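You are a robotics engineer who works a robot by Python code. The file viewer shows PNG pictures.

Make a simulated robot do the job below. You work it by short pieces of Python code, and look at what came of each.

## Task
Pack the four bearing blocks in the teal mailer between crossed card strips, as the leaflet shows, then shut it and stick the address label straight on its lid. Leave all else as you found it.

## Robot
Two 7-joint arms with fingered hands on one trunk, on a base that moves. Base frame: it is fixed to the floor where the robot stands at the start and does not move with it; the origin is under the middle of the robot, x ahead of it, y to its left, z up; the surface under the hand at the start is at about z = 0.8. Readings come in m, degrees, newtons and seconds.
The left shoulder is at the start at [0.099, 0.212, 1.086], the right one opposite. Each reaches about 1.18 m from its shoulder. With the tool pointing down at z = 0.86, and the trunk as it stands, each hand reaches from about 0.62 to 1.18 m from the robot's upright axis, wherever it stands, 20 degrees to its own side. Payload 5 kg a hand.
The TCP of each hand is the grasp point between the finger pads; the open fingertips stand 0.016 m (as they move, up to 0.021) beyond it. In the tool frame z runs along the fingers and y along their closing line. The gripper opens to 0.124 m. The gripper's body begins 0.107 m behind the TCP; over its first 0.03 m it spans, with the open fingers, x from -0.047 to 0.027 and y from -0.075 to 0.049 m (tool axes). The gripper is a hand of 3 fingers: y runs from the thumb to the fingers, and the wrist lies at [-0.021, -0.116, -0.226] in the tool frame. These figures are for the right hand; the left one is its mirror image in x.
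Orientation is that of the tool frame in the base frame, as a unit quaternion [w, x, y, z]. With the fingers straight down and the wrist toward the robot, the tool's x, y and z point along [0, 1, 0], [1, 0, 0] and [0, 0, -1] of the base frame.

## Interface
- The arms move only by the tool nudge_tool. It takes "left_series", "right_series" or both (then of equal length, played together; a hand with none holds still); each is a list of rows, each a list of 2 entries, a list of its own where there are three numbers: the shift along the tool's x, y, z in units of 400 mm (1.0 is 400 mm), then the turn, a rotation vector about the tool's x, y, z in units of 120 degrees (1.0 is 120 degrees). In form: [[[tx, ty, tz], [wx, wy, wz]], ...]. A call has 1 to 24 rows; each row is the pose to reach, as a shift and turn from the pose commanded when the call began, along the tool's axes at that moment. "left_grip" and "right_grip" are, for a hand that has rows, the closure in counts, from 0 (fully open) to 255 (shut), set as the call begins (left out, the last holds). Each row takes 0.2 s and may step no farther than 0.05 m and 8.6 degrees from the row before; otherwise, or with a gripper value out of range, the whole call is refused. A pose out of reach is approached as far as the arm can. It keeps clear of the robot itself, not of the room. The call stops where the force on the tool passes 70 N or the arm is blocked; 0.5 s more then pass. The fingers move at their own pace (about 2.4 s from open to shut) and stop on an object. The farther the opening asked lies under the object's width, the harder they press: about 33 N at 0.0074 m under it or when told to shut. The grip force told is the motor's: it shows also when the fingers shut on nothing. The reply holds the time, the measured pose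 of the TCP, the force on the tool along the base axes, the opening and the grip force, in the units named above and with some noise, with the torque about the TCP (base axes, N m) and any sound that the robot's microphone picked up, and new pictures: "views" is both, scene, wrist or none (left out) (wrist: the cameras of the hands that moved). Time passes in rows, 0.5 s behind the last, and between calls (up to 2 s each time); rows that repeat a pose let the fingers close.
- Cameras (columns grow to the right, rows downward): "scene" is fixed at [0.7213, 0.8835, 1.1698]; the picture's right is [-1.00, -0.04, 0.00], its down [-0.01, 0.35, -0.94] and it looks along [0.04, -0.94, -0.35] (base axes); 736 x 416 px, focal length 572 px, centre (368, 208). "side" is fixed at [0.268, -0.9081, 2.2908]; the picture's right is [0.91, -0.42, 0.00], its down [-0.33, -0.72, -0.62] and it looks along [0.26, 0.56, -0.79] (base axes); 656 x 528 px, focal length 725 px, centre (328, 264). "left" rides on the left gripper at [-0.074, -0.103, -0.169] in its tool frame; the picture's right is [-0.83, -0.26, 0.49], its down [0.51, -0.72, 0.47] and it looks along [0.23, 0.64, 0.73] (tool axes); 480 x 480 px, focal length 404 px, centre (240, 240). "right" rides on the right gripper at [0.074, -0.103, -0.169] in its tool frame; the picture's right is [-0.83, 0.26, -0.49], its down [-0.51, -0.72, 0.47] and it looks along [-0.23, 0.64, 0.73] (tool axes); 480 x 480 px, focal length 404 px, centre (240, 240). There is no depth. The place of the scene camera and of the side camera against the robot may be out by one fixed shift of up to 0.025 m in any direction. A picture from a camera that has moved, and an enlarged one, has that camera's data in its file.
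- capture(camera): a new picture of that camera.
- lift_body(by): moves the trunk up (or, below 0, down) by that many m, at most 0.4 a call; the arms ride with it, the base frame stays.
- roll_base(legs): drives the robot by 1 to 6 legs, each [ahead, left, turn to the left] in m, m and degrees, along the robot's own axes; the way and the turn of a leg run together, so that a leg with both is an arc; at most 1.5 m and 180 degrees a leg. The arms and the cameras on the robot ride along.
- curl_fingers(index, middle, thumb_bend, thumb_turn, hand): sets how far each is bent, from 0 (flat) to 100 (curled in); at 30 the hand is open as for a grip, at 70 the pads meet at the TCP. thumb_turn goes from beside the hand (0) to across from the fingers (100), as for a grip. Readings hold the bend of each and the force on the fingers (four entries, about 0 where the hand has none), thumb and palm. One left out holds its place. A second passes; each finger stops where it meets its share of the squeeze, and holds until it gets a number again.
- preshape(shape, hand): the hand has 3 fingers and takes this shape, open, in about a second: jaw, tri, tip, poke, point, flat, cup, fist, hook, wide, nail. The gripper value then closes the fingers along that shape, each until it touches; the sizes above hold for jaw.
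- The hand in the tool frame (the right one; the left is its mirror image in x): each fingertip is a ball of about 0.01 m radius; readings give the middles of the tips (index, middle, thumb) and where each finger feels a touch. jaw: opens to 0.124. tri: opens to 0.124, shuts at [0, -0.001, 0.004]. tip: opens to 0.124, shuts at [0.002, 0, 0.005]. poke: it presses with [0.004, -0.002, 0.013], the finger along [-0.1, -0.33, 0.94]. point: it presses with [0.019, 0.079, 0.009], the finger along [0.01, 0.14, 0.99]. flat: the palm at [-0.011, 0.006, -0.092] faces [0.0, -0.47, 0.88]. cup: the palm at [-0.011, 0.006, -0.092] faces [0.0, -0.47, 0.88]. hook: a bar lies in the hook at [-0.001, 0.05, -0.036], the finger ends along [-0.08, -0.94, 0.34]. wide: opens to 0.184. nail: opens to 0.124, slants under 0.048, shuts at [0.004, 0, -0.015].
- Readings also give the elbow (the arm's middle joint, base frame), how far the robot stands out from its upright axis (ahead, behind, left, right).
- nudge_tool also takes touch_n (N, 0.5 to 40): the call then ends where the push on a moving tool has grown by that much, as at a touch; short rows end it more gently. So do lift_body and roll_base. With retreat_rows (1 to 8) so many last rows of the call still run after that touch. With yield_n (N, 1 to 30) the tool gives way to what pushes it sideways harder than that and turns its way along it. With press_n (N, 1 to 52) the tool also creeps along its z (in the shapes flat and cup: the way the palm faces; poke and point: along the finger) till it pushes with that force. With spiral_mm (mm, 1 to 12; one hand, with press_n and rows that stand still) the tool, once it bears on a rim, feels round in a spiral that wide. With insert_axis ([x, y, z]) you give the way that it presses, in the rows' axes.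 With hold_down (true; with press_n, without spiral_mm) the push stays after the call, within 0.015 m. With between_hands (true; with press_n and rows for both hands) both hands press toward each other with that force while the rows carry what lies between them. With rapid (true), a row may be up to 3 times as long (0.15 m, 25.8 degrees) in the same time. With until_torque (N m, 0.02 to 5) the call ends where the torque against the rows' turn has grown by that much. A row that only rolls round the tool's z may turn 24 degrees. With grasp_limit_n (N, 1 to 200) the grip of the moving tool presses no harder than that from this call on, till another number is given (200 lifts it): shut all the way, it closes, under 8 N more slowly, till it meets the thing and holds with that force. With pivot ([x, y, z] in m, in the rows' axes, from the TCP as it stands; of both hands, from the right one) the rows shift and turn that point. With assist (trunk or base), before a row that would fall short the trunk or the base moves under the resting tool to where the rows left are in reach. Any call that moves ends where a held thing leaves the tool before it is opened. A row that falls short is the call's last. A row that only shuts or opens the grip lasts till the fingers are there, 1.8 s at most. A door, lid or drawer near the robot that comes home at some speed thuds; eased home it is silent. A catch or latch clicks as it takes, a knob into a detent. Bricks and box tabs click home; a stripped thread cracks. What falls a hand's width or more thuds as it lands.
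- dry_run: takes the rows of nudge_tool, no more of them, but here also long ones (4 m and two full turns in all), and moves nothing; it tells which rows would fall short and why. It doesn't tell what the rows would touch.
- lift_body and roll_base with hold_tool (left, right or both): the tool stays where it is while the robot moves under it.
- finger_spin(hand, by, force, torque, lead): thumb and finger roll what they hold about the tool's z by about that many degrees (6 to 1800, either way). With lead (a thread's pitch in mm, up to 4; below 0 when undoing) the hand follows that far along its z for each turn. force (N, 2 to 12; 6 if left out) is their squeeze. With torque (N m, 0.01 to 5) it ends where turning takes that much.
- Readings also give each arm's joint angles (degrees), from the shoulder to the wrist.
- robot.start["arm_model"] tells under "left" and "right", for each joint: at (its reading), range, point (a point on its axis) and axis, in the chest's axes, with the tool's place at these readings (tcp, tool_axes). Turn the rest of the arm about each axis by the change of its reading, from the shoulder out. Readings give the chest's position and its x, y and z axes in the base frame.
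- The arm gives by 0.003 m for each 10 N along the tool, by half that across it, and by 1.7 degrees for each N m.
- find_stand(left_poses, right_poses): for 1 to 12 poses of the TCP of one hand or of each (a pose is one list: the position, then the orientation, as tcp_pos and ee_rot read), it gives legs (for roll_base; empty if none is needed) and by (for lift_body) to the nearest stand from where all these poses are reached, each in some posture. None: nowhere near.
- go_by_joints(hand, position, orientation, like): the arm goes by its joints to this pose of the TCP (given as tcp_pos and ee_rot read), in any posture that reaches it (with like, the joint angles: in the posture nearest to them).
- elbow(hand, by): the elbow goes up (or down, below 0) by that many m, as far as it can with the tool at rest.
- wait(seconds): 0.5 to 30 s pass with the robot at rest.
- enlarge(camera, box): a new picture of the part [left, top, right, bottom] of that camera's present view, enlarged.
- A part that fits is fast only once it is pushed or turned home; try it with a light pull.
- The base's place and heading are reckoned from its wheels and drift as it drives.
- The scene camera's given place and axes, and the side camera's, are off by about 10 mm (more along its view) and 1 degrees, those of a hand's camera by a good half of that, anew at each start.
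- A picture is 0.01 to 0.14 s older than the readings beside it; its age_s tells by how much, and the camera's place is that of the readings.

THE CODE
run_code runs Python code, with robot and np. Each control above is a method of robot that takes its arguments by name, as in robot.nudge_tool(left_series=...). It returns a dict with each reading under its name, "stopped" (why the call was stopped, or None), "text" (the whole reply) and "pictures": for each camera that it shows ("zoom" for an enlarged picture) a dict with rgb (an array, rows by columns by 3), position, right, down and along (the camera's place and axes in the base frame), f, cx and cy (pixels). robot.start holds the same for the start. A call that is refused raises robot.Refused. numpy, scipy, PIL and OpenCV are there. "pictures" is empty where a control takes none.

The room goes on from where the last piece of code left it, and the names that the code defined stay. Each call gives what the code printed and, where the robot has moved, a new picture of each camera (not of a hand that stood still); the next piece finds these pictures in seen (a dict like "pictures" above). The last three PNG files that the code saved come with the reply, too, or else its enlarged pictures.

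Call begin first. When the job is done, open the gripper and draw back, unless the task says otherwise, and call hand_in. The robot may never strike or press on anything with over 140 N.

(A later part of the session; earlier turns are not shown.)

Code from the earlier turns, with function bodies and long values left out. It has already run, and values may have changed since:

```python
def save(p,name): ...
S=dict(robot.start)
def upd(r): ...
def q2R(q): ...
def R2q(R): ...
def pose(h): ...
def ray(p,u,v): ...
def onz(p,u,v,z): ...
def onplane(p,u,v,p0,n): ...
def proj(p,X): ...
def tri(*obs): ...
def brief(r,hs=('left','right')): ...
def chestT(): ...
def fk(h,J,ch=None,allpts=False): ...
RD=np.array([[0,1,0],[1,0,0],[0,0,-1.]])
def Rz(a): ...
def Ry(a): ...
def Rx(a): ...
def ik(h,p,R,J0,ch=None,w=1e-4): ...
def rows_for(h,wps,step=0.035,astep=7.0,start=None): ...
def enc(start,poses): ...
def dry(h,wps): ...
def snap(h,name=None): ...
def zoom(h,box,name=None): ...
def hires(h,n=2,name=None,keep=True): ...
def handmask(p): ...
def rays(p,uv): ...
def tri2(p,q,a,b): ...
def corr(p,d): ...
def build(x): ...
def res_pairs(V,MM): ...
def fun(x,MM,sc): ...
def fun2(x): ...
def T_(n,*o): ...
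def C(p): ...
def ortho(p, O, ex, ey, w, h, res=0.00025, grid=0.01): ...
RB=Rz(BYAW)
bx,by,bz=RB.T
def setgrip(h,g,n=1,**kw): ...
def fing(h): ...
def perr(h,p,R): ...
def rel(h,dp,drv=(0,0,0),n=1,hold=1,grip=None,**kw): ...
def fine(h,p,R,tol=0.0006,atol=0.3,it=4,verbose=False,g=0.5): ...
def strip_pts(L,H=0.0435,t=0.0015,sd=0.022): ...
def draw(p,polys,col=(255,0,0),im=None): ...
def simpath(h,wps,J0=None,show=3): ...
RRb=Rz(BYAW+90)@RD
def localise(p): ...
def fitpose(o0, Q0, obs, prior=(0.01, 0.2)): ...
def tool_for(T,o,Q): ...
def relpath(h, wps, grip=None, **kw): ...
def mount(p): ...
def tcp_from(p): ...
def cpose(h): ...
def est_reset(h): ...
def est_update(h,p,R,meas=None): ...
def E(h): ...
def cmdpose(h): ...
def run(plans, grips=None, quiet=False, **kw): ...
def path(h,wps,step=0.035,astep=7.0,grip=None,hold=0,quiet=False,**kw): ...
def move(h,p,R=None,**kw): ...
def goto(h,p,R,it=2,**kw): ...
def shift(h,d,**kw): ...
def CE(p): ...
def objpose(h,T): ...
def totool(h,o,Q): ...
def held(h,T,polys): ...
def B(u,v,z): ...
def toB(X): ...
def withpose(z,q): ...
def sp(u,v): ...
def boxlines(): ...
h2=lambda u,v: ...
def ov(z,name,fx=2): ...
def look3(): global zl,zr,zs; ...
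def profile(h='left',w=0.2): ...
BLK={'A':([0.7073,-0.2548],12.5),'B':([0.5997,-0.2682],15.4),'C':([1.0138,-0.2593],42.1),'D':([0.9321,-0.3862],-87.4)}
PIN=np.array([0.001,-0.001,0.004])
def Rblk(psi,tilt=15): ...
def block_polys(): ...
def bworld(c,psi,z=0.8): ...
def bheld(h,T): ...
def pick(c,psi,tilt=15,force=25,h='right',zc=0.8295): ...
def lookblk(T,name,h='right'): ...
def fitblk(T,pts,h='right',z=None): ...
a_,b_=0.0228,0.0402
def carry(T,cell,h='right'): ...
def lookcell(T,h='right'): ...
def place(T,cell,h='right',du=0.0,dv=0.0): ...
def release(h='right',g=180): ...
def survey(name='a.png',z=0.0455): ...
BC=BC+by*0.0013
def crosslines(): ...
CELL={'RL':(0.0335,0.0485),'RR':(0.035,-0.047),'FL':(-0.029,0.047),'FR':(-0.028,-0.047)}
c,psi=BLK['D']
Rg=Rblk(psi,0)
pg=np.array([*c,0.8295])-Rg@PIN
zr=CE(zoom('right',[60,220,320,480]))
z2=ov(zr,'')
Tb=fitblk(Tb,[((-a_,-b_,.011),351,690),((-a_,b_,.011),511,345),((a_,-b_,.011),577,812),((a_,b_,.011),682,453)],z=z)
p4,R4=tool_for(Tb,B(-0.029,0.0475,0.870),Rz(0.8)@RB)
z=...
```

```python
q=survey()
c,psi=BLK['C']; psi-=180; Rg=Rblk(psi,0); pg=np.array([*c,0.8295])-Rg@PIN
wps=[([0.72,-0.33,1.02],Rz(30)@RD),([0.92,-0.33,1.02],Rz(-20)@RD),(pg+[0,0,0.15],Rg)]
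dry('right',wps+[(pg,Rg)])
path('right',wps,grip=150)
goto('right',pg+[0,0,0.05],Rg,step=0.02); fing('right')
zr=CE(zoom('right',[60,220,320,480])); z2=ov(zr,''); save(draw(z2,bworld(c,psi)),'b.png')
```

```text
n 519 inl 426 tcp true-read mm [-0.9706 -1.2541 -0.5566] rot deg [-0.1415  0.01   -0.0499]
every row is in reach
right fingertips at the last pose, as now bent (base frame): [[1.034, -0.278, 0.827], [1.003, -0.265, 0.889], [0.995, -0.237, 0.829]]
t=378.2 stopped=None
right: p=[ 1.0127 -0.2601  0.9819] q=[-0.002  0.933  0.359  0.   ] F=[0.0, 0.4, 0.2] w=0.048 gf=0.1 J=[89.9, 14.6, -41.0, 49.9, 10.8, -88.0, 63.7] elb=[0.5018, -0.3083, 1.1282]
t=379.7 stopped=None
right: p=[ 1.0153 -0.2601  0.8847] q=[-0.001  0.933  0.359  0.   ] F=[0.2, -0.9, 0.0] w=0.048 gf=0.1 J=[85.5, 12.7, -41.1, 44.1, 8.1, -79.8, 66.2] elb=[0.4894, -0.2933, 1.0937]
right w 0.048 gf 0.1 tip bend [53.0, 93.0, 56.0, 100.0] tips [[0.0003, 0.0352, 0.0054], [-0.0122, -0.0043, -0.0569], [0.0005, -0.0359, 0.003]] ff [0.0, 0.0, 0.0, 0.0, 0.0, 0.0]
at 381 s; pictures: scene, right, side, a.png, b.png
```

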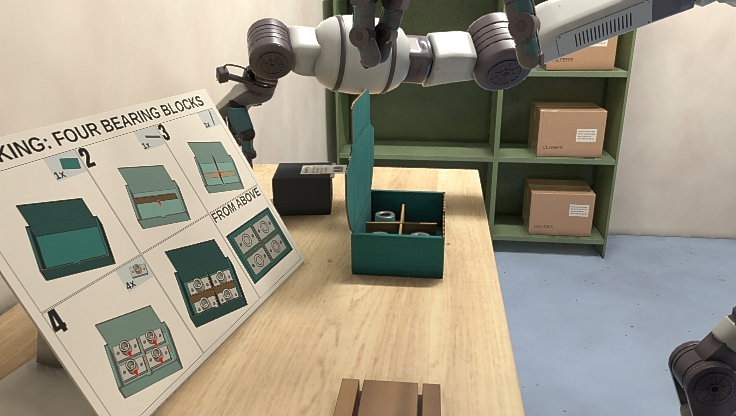

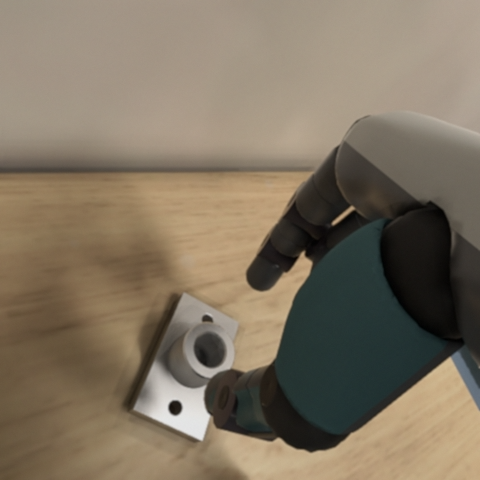

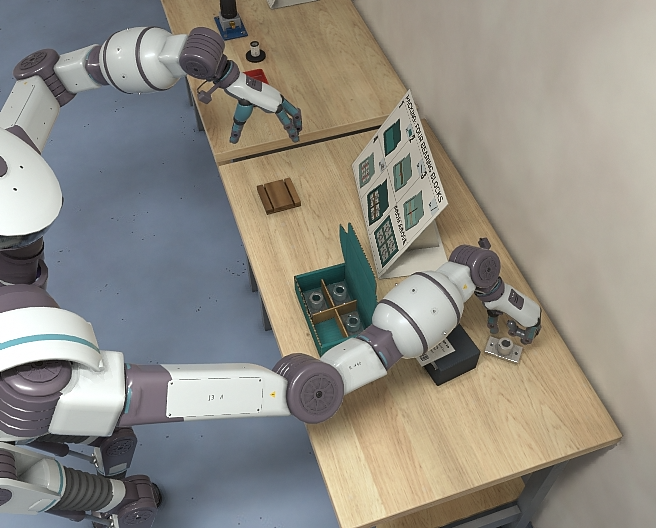

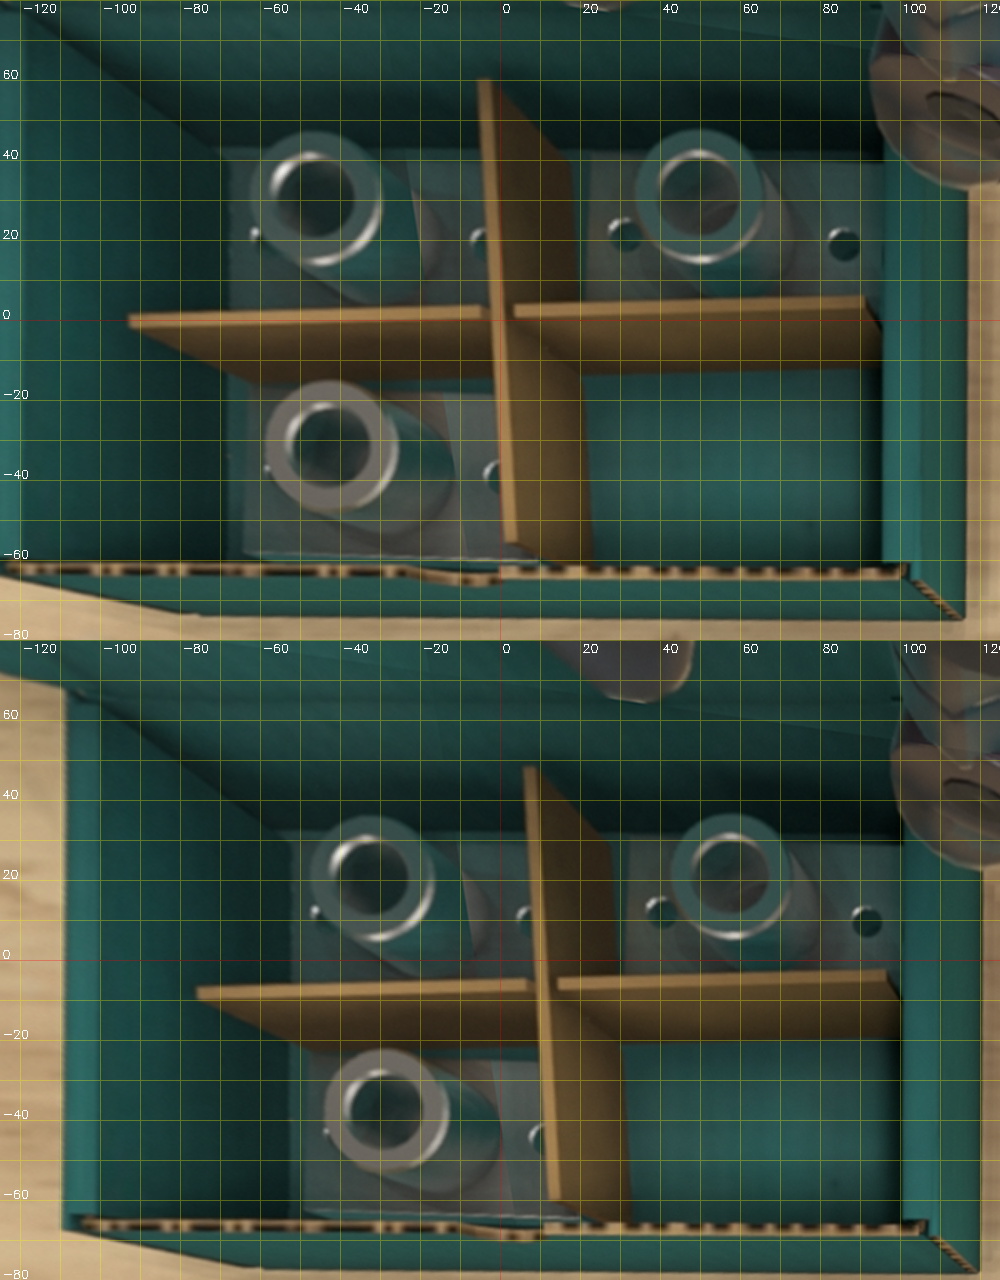

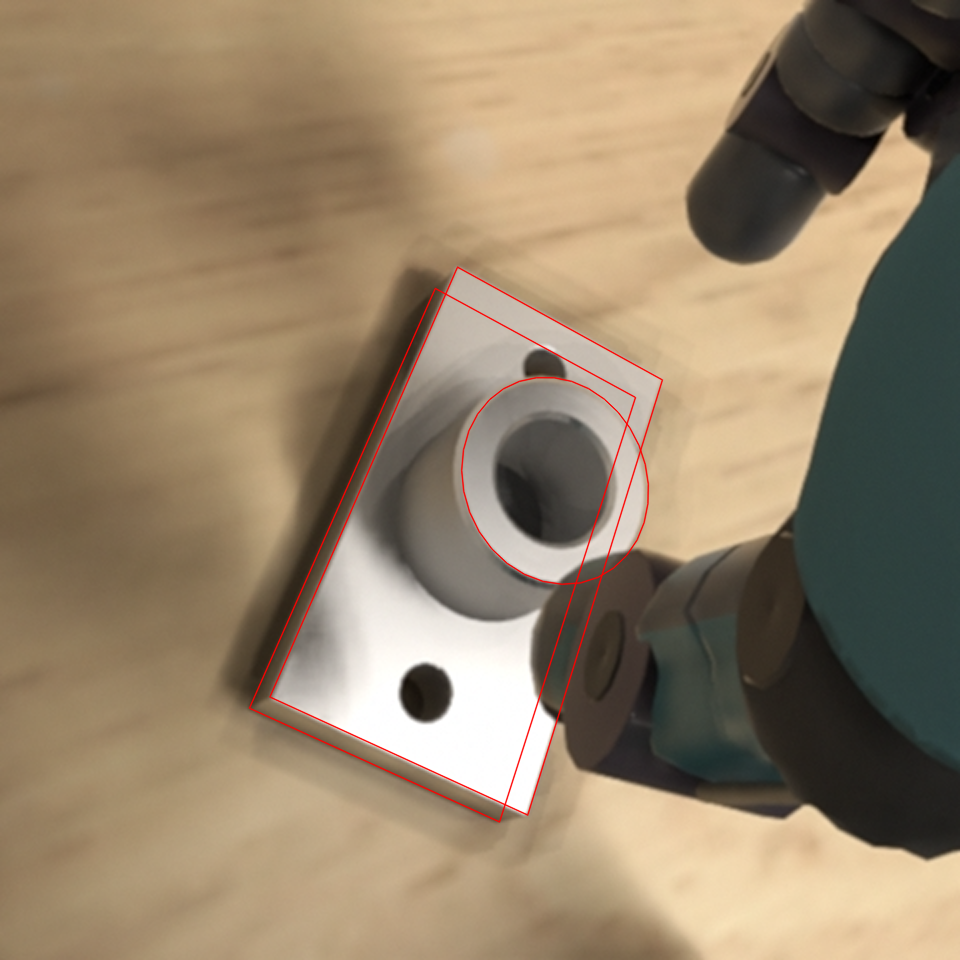

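```python
Tb=pick(np.array(c),psi,tilt=0); shift('right',[0,0,0.02],step=0.005,quiet=True); lookblk(Tb,'c.png')
shift('right',[0,0,0.11],step=0.025,quiet=True)
path('right',[([0.93,-0.36,0.965],Rz(-15)@RD),([0.70,-0.36,0.95],Rz(60)@RD)],step=0.025,astep=5,quiet=True)
CELL['FR']=(-0.028,-0.0485)
carry(Tb,'FR'); lookcell(Tb)
```

```text
t=385.3 stopped=None
right: p=[ 1.0143 -0.2612  0.8347] q=[ 0.     0.933  0.359 -0.001] F=[-0.2, 0.9, 0.7] w=0.048 gf=0.0 J=[84.5, 11.6, -43.1, 39.3, 8.3, -74.6, 68.1] elb=[0.4887, -0.283, 1.0814]
right w 0.0272 gf 25.0 tip bend [62.0, 100.0, 59.0, 100.0] tips [[0.0031, 0.0212, 0.0047], [-0.0118, -0.0046, -0.0718], [0.0007, -0.0257, 0.0033]] ff [22.7, 0.0, 0.0, 0.0, 22.8, 0.0]
t=400.7 stopped=None
right: p=[ 0.6547 -0.0465  0.9266] q=[0.003 0.047 0.999 0.   ] F=[-0.1, 0.5, -1.2] w=0.0269 gf=25.3 J=[66.7, 33.7, -43.6, 104.6, 76.7, -80.9, -33.8] elb=[0.3653, -0.4573, 1.0043]
t=401.9 stopped=None
right: p=[ 0.653  -0.0462  0.9072] q=[0.004 0.047 0.999 0.001] F=[-0.5, 0.3, -2.4] w=0.0269 gf=25.1 J=[65.4, 33.6, -44.1, 103.9, 75.8, -79.6, -35.0] elb=[0.3564, -0.4587, 0.9998]
right w 0.0269 gf 24.8 tip bend [62.0, 100.0, 60.0, 100.0] tips [[0.0029, 0.0225, 0.0051], [-0.0128, -0.0032, -0.0708], [0.001, -0.0254, 0.0031]] ff [22.8, 0.0, 0.0, 0.1, 22.8, 0.1]
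at 404 s; pictures: scene, right, side, c.png, a.png, b.png
```

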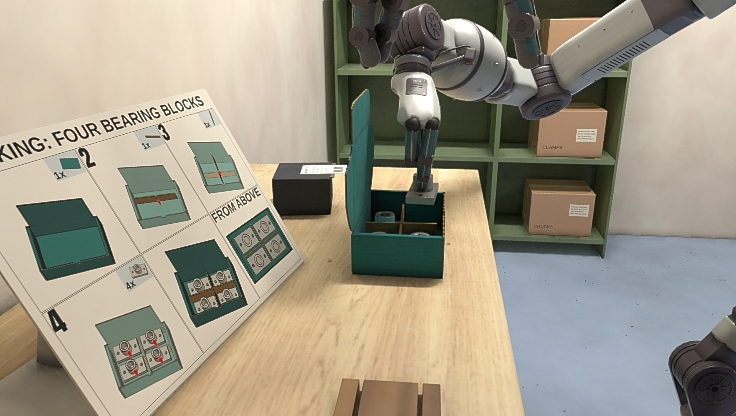

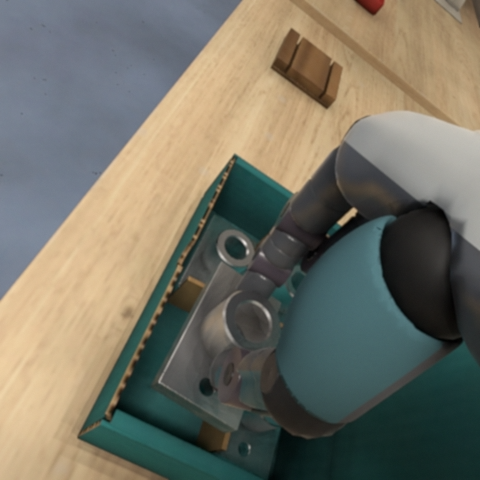

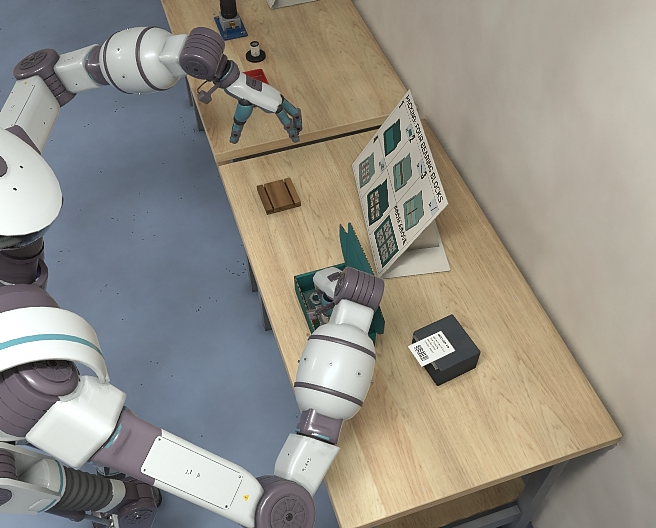

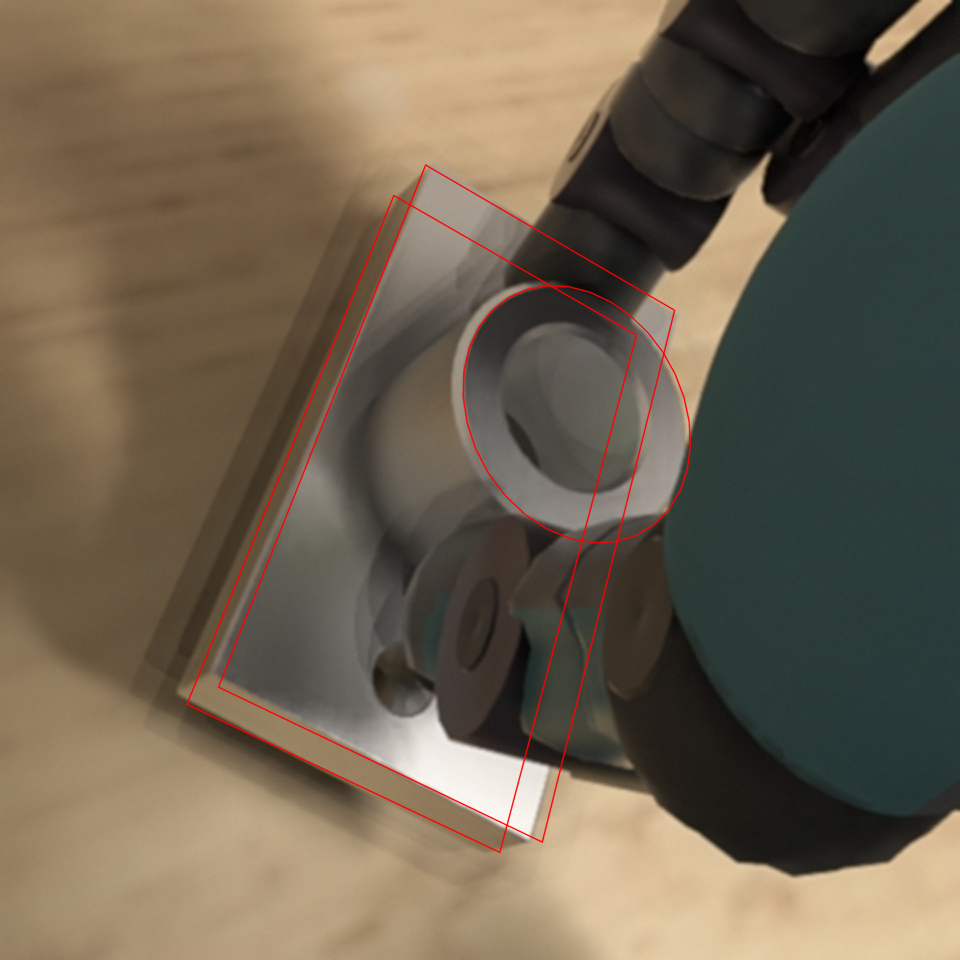

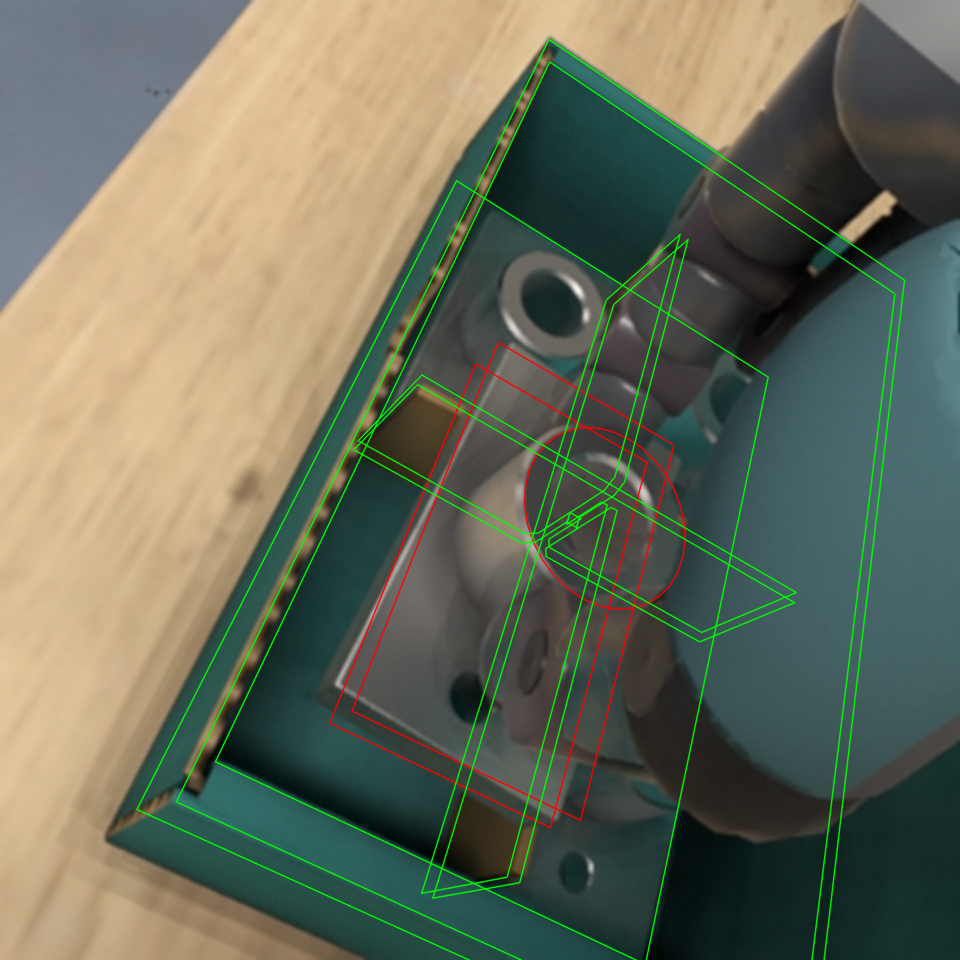

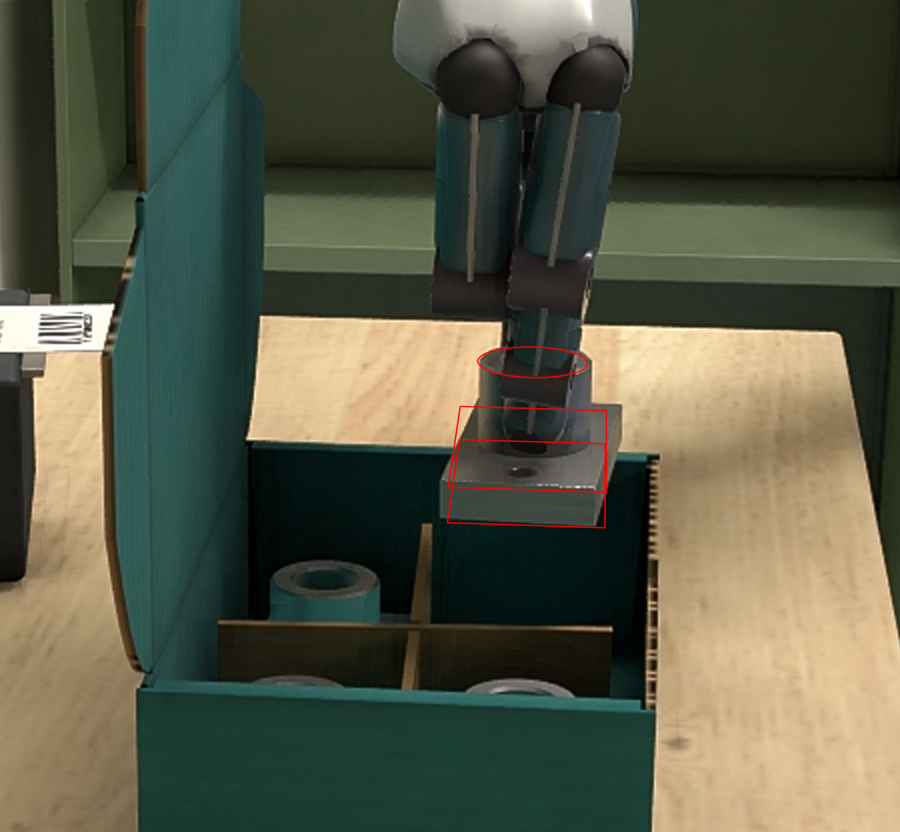

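```python
z=CE(zoom('right',[40,140,380,480]))
Tb=fitblk(Tb,[((-a_,-b_,.011),336,684),((-a_,b_,.011),511,346),((a_,-b_,.011),557,819)],z=z)
p4,R4=tool_for(Tb,B(-0.028,-0.0485,0.868),Rz(1.5)@RB); goto('right',p4,R4,quiet=True)
z=CE(zoom('right',[40,140,380,480])); z2=ov(z,''); save(draw(z2,bheld('right',Tb)),'a.png')
if place(Tb,'FR'):
    release(g=182)
    q=survey('b.png')
```

```text
blk fit [-0.8313  0.1302] -5.129796072778846 [ 0.1  1.   0.8 -1.2 -0.6 -0.2]
t=410.6 stopped=None
right: p=[ 0.6532 -0.0461  0.8452] q=[ 0.     0.002  1.    -0.001] F=[-0.2, 0.6, -1.4] w=0.0269 gf=25.2 J=[62.9, 32.5, -46.0, 98.8, 76.4, -77.9, -44.4] elb=[0.3464, -0.4499, 0.9828]
t=412.9 stopped=stopped in row 8 (right hand): the force on the tool changed by as much as was asked; the commanded pose now lies on the row's line, as far along as the tool got
right: p=[ 0.6534 -0.0447  0.8349] q=[0.001 0.002 1.    0.   ] F=[0.0, 0.8, 0.7] w=0.0266 gf=24.9 J=[62.3, 32.3, -46.1, 98.2, 76.1, -77.2, -45.3] elb=[0.3462, -0.4452, 0.9795]
landed [-0.0286 -0.048   0.8017]
right w 0.0379 gf 0.1 tip bend [58.0, 100.0, 55.0, 100.0] tips [[0.0018, 0.026, 0.0045], [-0.0128, -0.0032, -0.0708], [0.0017, -0.0301, 0.0015]] ff [0.0, 0.1, 0.0, 0.1, 3.2, 0.0]
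t=418.6 stopped=None
right: p=[ 0.6331 -0.0441  0.9479] q=[0.    0.002 1.    0.   ] F=[-0.9, 0.5, 0.2] w=0.037 gf=0.1 J=[67.6, 33.8, -43.3, 106.8, 79.7, -84.1, -35.6] elb=[0.3687, -0.4572, 1.0157]
n 550 inl 421 tcp true-read mm [-0.6398 -0.2627  1.3793] rot deg [-0.0688 -0.1258 -0.1045]
at 421 s; pictures: scene, right, side, a.png, b.png
```

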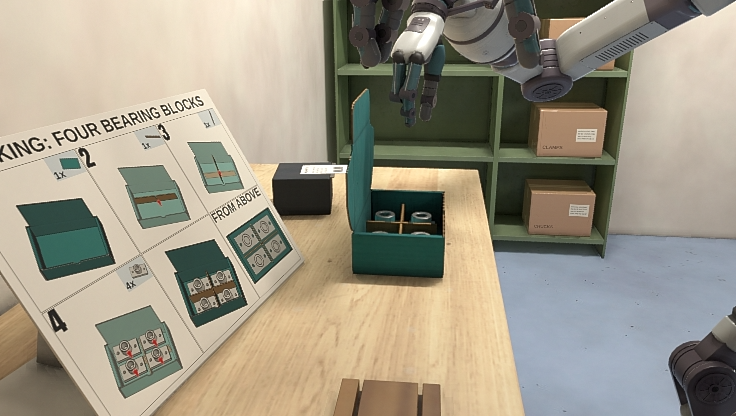

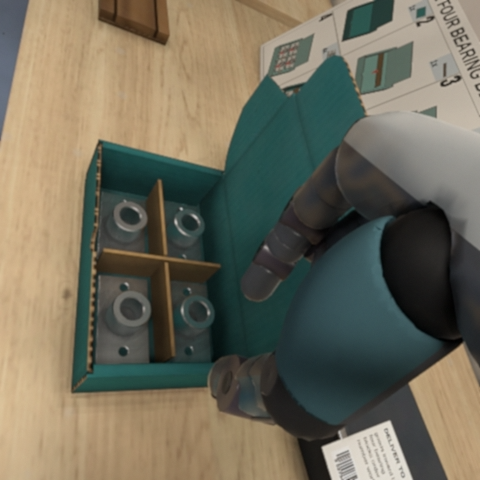

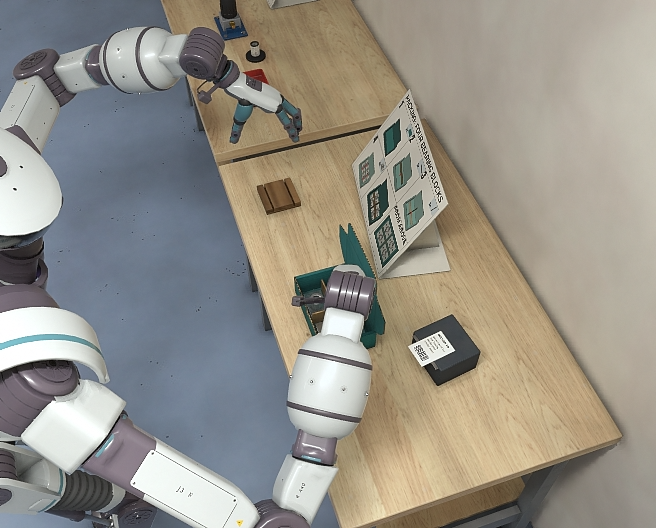

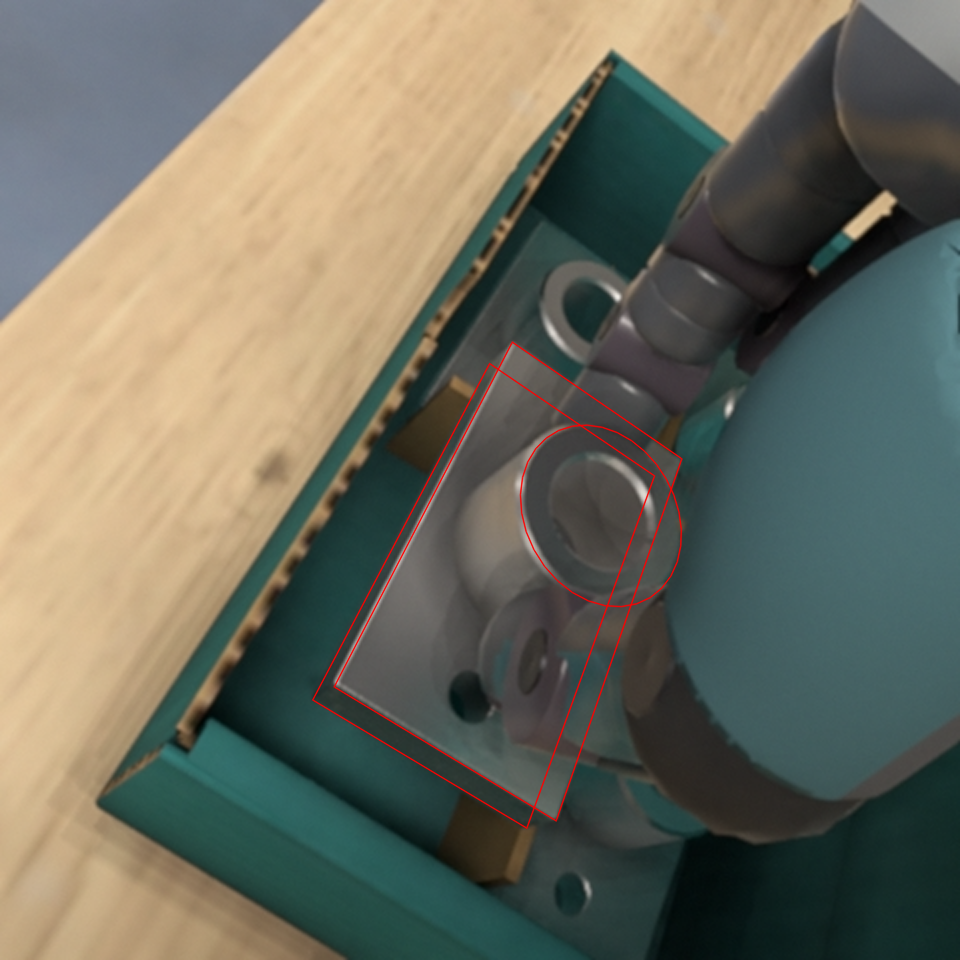

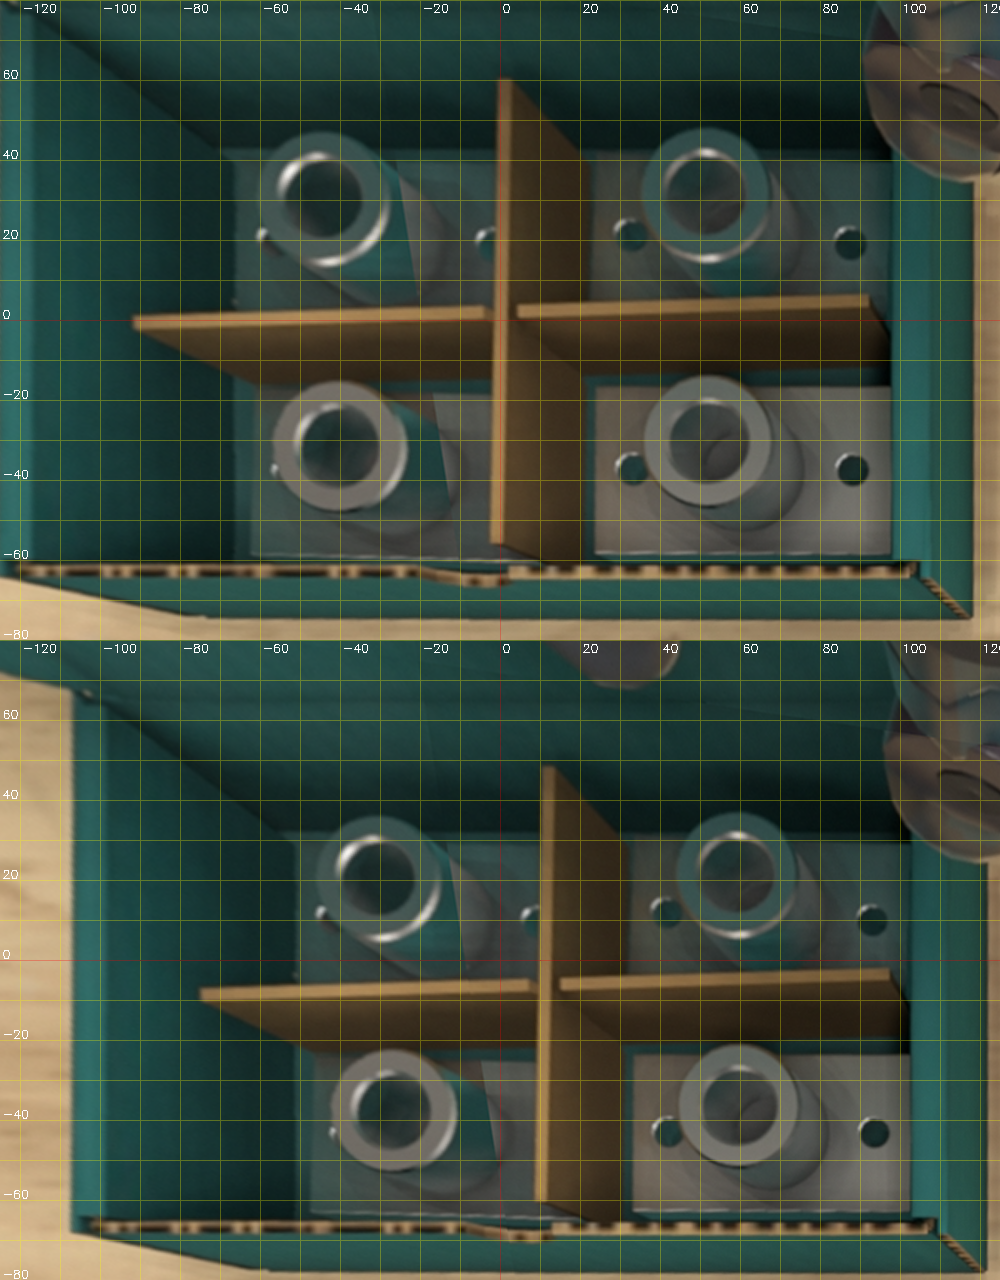

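```python
BC=BC-by*0.002
move('right',B(-0.02,-0.27,1.04),RRb,quiet=True)
upd(robot.preshape(shape='point',hand='right')); upd(robot.wait(seconds=1)); fing('right')
TIP={'right':np.array(S['right_fingertips'][0])}
SG={'right':-1,'left':1}
def Rpoint(h,th=30,yaw=0):
    s=SG[h]; return RB@Rz(s*yaw)@Rx(-s*th)@Rz(-s*90)@RD
def wingpt(h,phi,rho=0.040,z=0.945,off=0.0115):
    s=SG[h]; a=np.radians(phi)
    return B(0.067-rho*np.sin(a)+off*np.cos(a), s*(0.0965+rho*np.cos(a)+off*np.sin(a)), z)
def tipto(h,X,R): return (np.array(X)-R@TIP[h],R)
Rr=Rpoint('right'); print(Rr)
X0=wingpt('right',-15)
wps=[tipto('right',X0-by*0.05+[0,0,0.06],Rr),tipto('right',X0-by*0.04,Rr),tipto('right',X0,Rr)]
dry('right',wps); print(wps[-1][0]); simpath('right',wps,show=4)
path('right',wps[:2]); r=path('right',wps[2:],step=0.01,touch_n=3)
def lookbox(h=None):
    z=CE(zoom('scene',[320,75,480,290])); save(ov(z,'',2)['rgb'][:,380:1100],'a.png')
    z=CE(zoom('side',[280,210,420,370])); save(ov(z,'',1.5),'b.png')
lookbox()
```

```text
right w 0.0 gf 0.1 point bend [28.0, 100.0, 99.0, 86.0] tips [[0.0192, 0.0775, -0.0001], [-0.0143, -0.0091, -0.0695], [0.0231, 0.0374, -0.0329]] ff [0.0, 0.1, 0.0, 0.1, 0.0, 0.0]
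[[-0.9943  0.092   0.0531]
 [ 0.1063  0.8611  0.4972]
 [ 0.      0.5    -0.866 ]]
every row is in reach
right fingertips at the last pose, as now bent (base frame): [[0.759, -0.143, 0.944], [0.78, -0.256, 0.961], [0.75, -0.194, 0.952]]
[ 0.771  -0.2124  0.9062]
0 [ 0.6693 -0.2678  1.0226] [ 64.  50. -26.  99.  98. -87. -51.] 0.0 [ 0.2948 -0.5671  1.0652]
4 [ 0.7662 -0.2572  0.9362] [ 61.  37. -21.  73. 108. -84. -74.] 0.0 [ 0.3277 -0.492   1.0039]
6 [ 0.771  -0.2124  0.9062] [ 61.  34. -23.  73. 105. -81. -74.] 0.0 [ 0.3322 -0.4696  0.9875]
t=429.3 stopped=None
right: p=[ 0.7649 -0.2521  0.9033] q=[0.015 0.053 0.964 0.258] F=[-0.4, 0.5, 0.3] w=0.0 gf=0.1 J=[59.9, 36.4, -21.5, 72.0, 107.4, -83.2, -76.2] elb=[0.323, -0.485, 0.9935]
t=431.4 stopped=None
right: p=[ 0.7713 -0.2114  0.9061] q=[0.014 0.053 0.965 0.258] F=[0.5, 0.1, -0.5] w=0.0 gf=0.0 J=[60.5, 34.5, -23.6, 73.4, 106.0, -80.5, -74.2] elb=[0.3326, -0.4704, 0.9906]
at 432 s; pictures: scene, right, side, a.png, b.png
```

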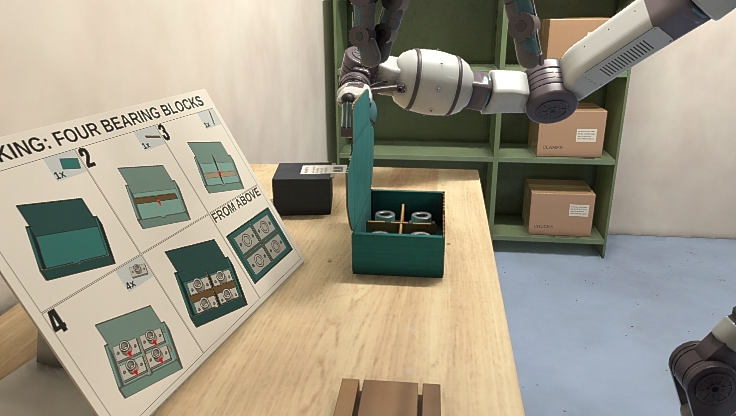

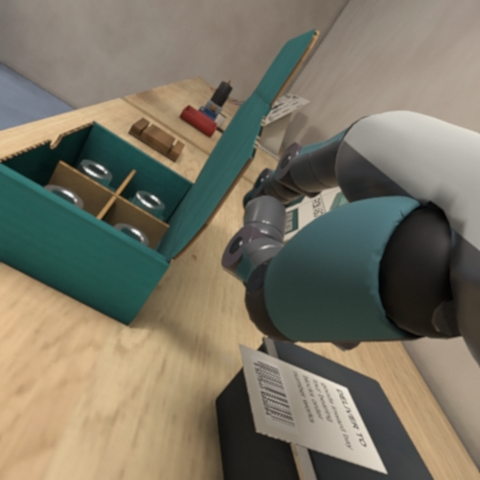

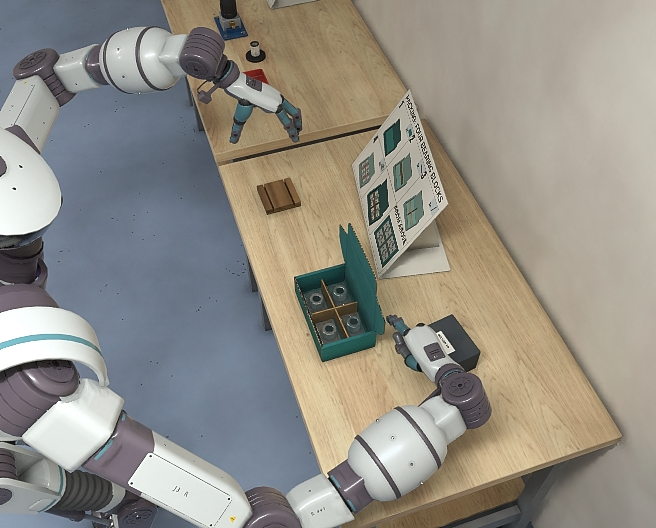

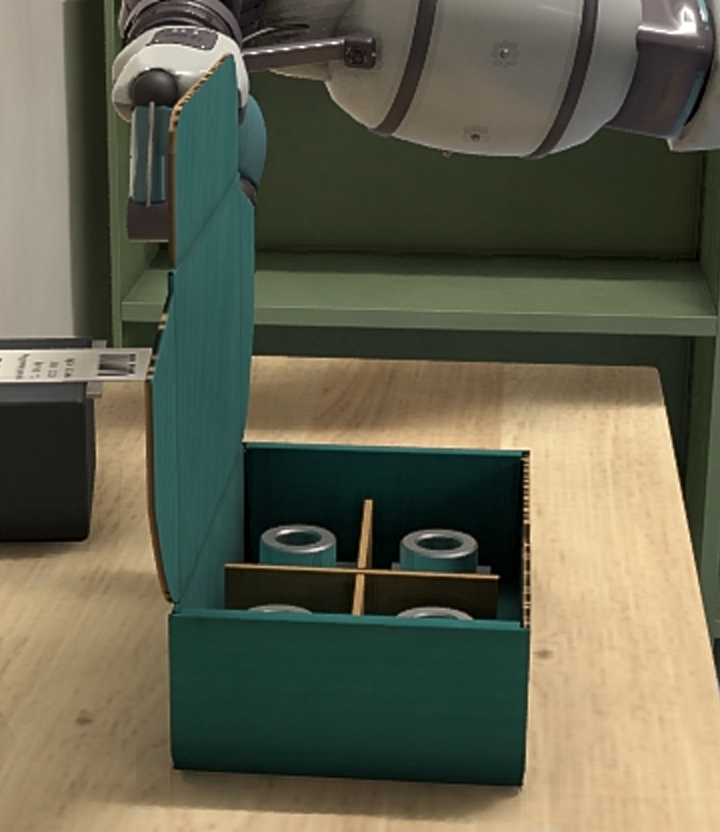

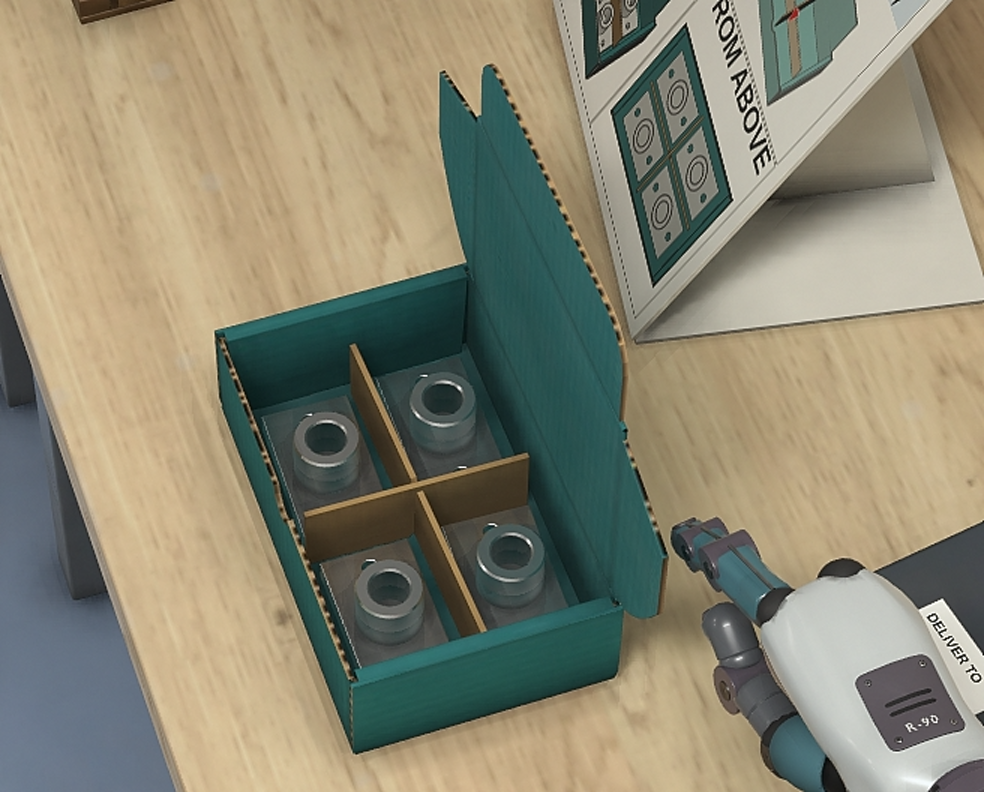

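```python
def wingarc(h,a0,a1,R,st=5,**kw):
    n=int(np.ceil(abs(a1-a0)/st)); return [tipto(h,wingpt(h,a0+(a1-a0)*i/n,**kw),R) for i in range(1,n+1)]
r=path('right',wingarc('right',-15,35,Rr),hold=3,touch_n=6); fing('right'); lookbox()
```

```text
t=436.6 stopped=None
right: p=[ 0.7364 -0.2128  0.9065] q=[0.012 0.05  0.965 0.257] F=[0.4, -1.0, 0.3] w=0.119 gf=0.0 J=[56.2, 36.9, -21.9, 80.1, 106.7, -79.3, -72.0] elb=[0.3003, -0.4883, 0.9825]
right w 0.119 gf 0.0 point bend [30.0, 100.0, 99.0, 86.0] tips [[0.0192, 0.0748, 0.0], [-0.0143, -0.0091, -0.0695], [0.0231, 0.0374, -0.0329]] ff [1.9, 0.0, 0.1, 0.0, 0.1, 0.1]
at 437 s; pictures: scene, right, side, a.png, b.png
```

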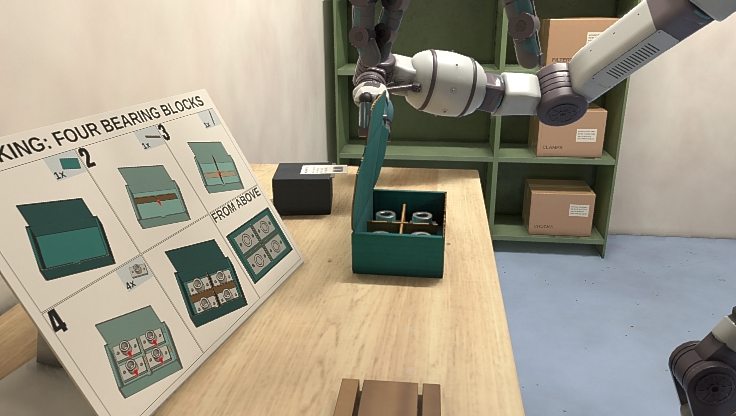

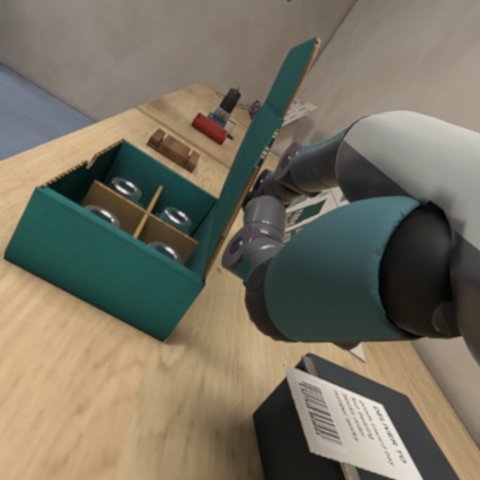

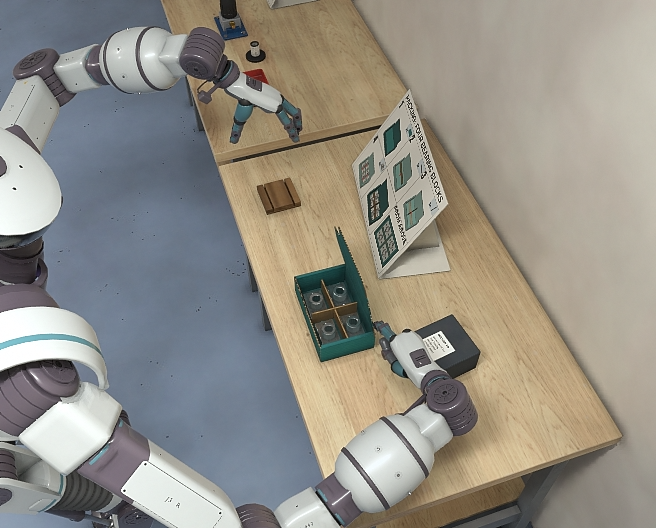

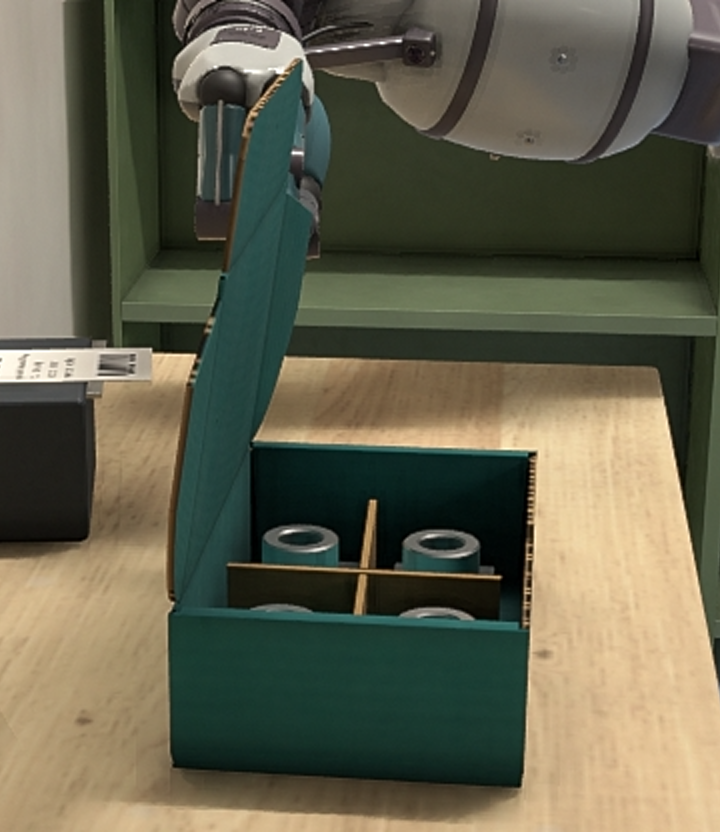

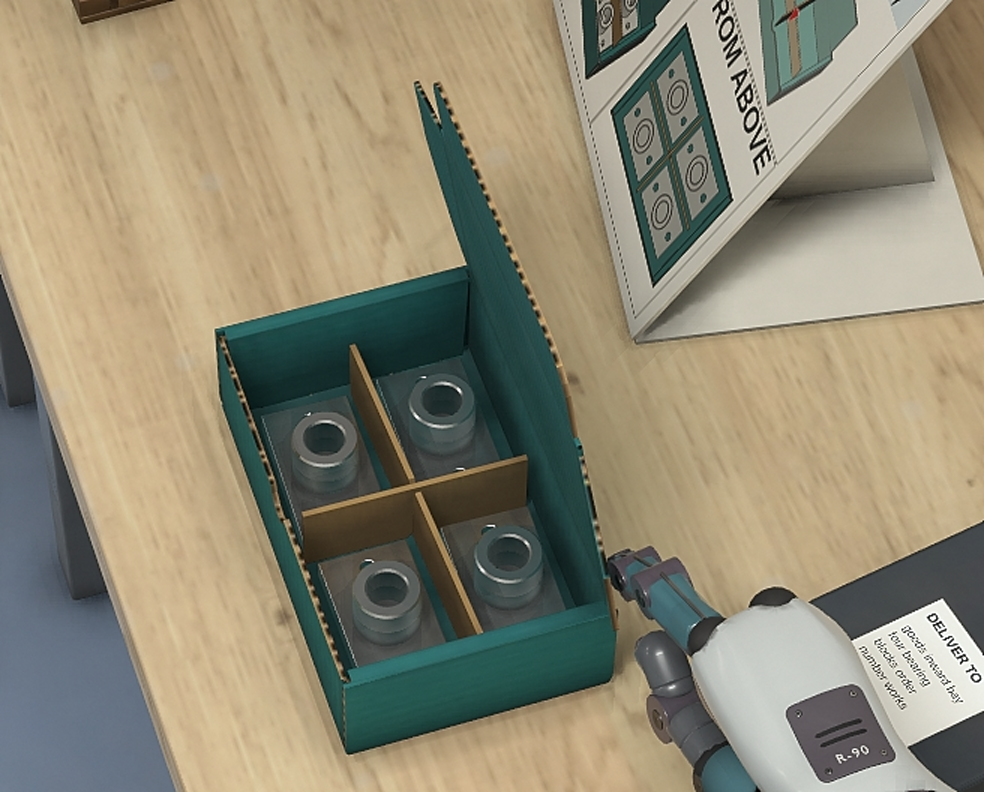

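```python
r=path('right',wingarc('right',35,-15,Rr),hold=3); fing('right'); lookbox()
```

```text
t=441.7 stopped=None
right: p=[ 0.771  -0.2124  0.9063] q=[0.013 0.049 0.965 0.257] F=[-0.4, 0.3, 0.9] w=0.119 gf=0.0 J=[60.6, 34.2, -23.1, 73.1, 105.6, -81.3, -74.4] elb=[0.3328, -0.4709, 0.9917]
right w 0.119 gf 0.0 point bend [29.0, 100.0, 99.0, 86.0] tips [[0.0188, 0.0762, 0.0006], [-0.0143, -0.0091, -0.0695], [0.0231, 0.0374, -0.0329]] ff [0.1, 0.0, 0.0, 0.0, 0.0, 0.0]
at 442 s; pictures: scene, right, side, a.png, b.png
```

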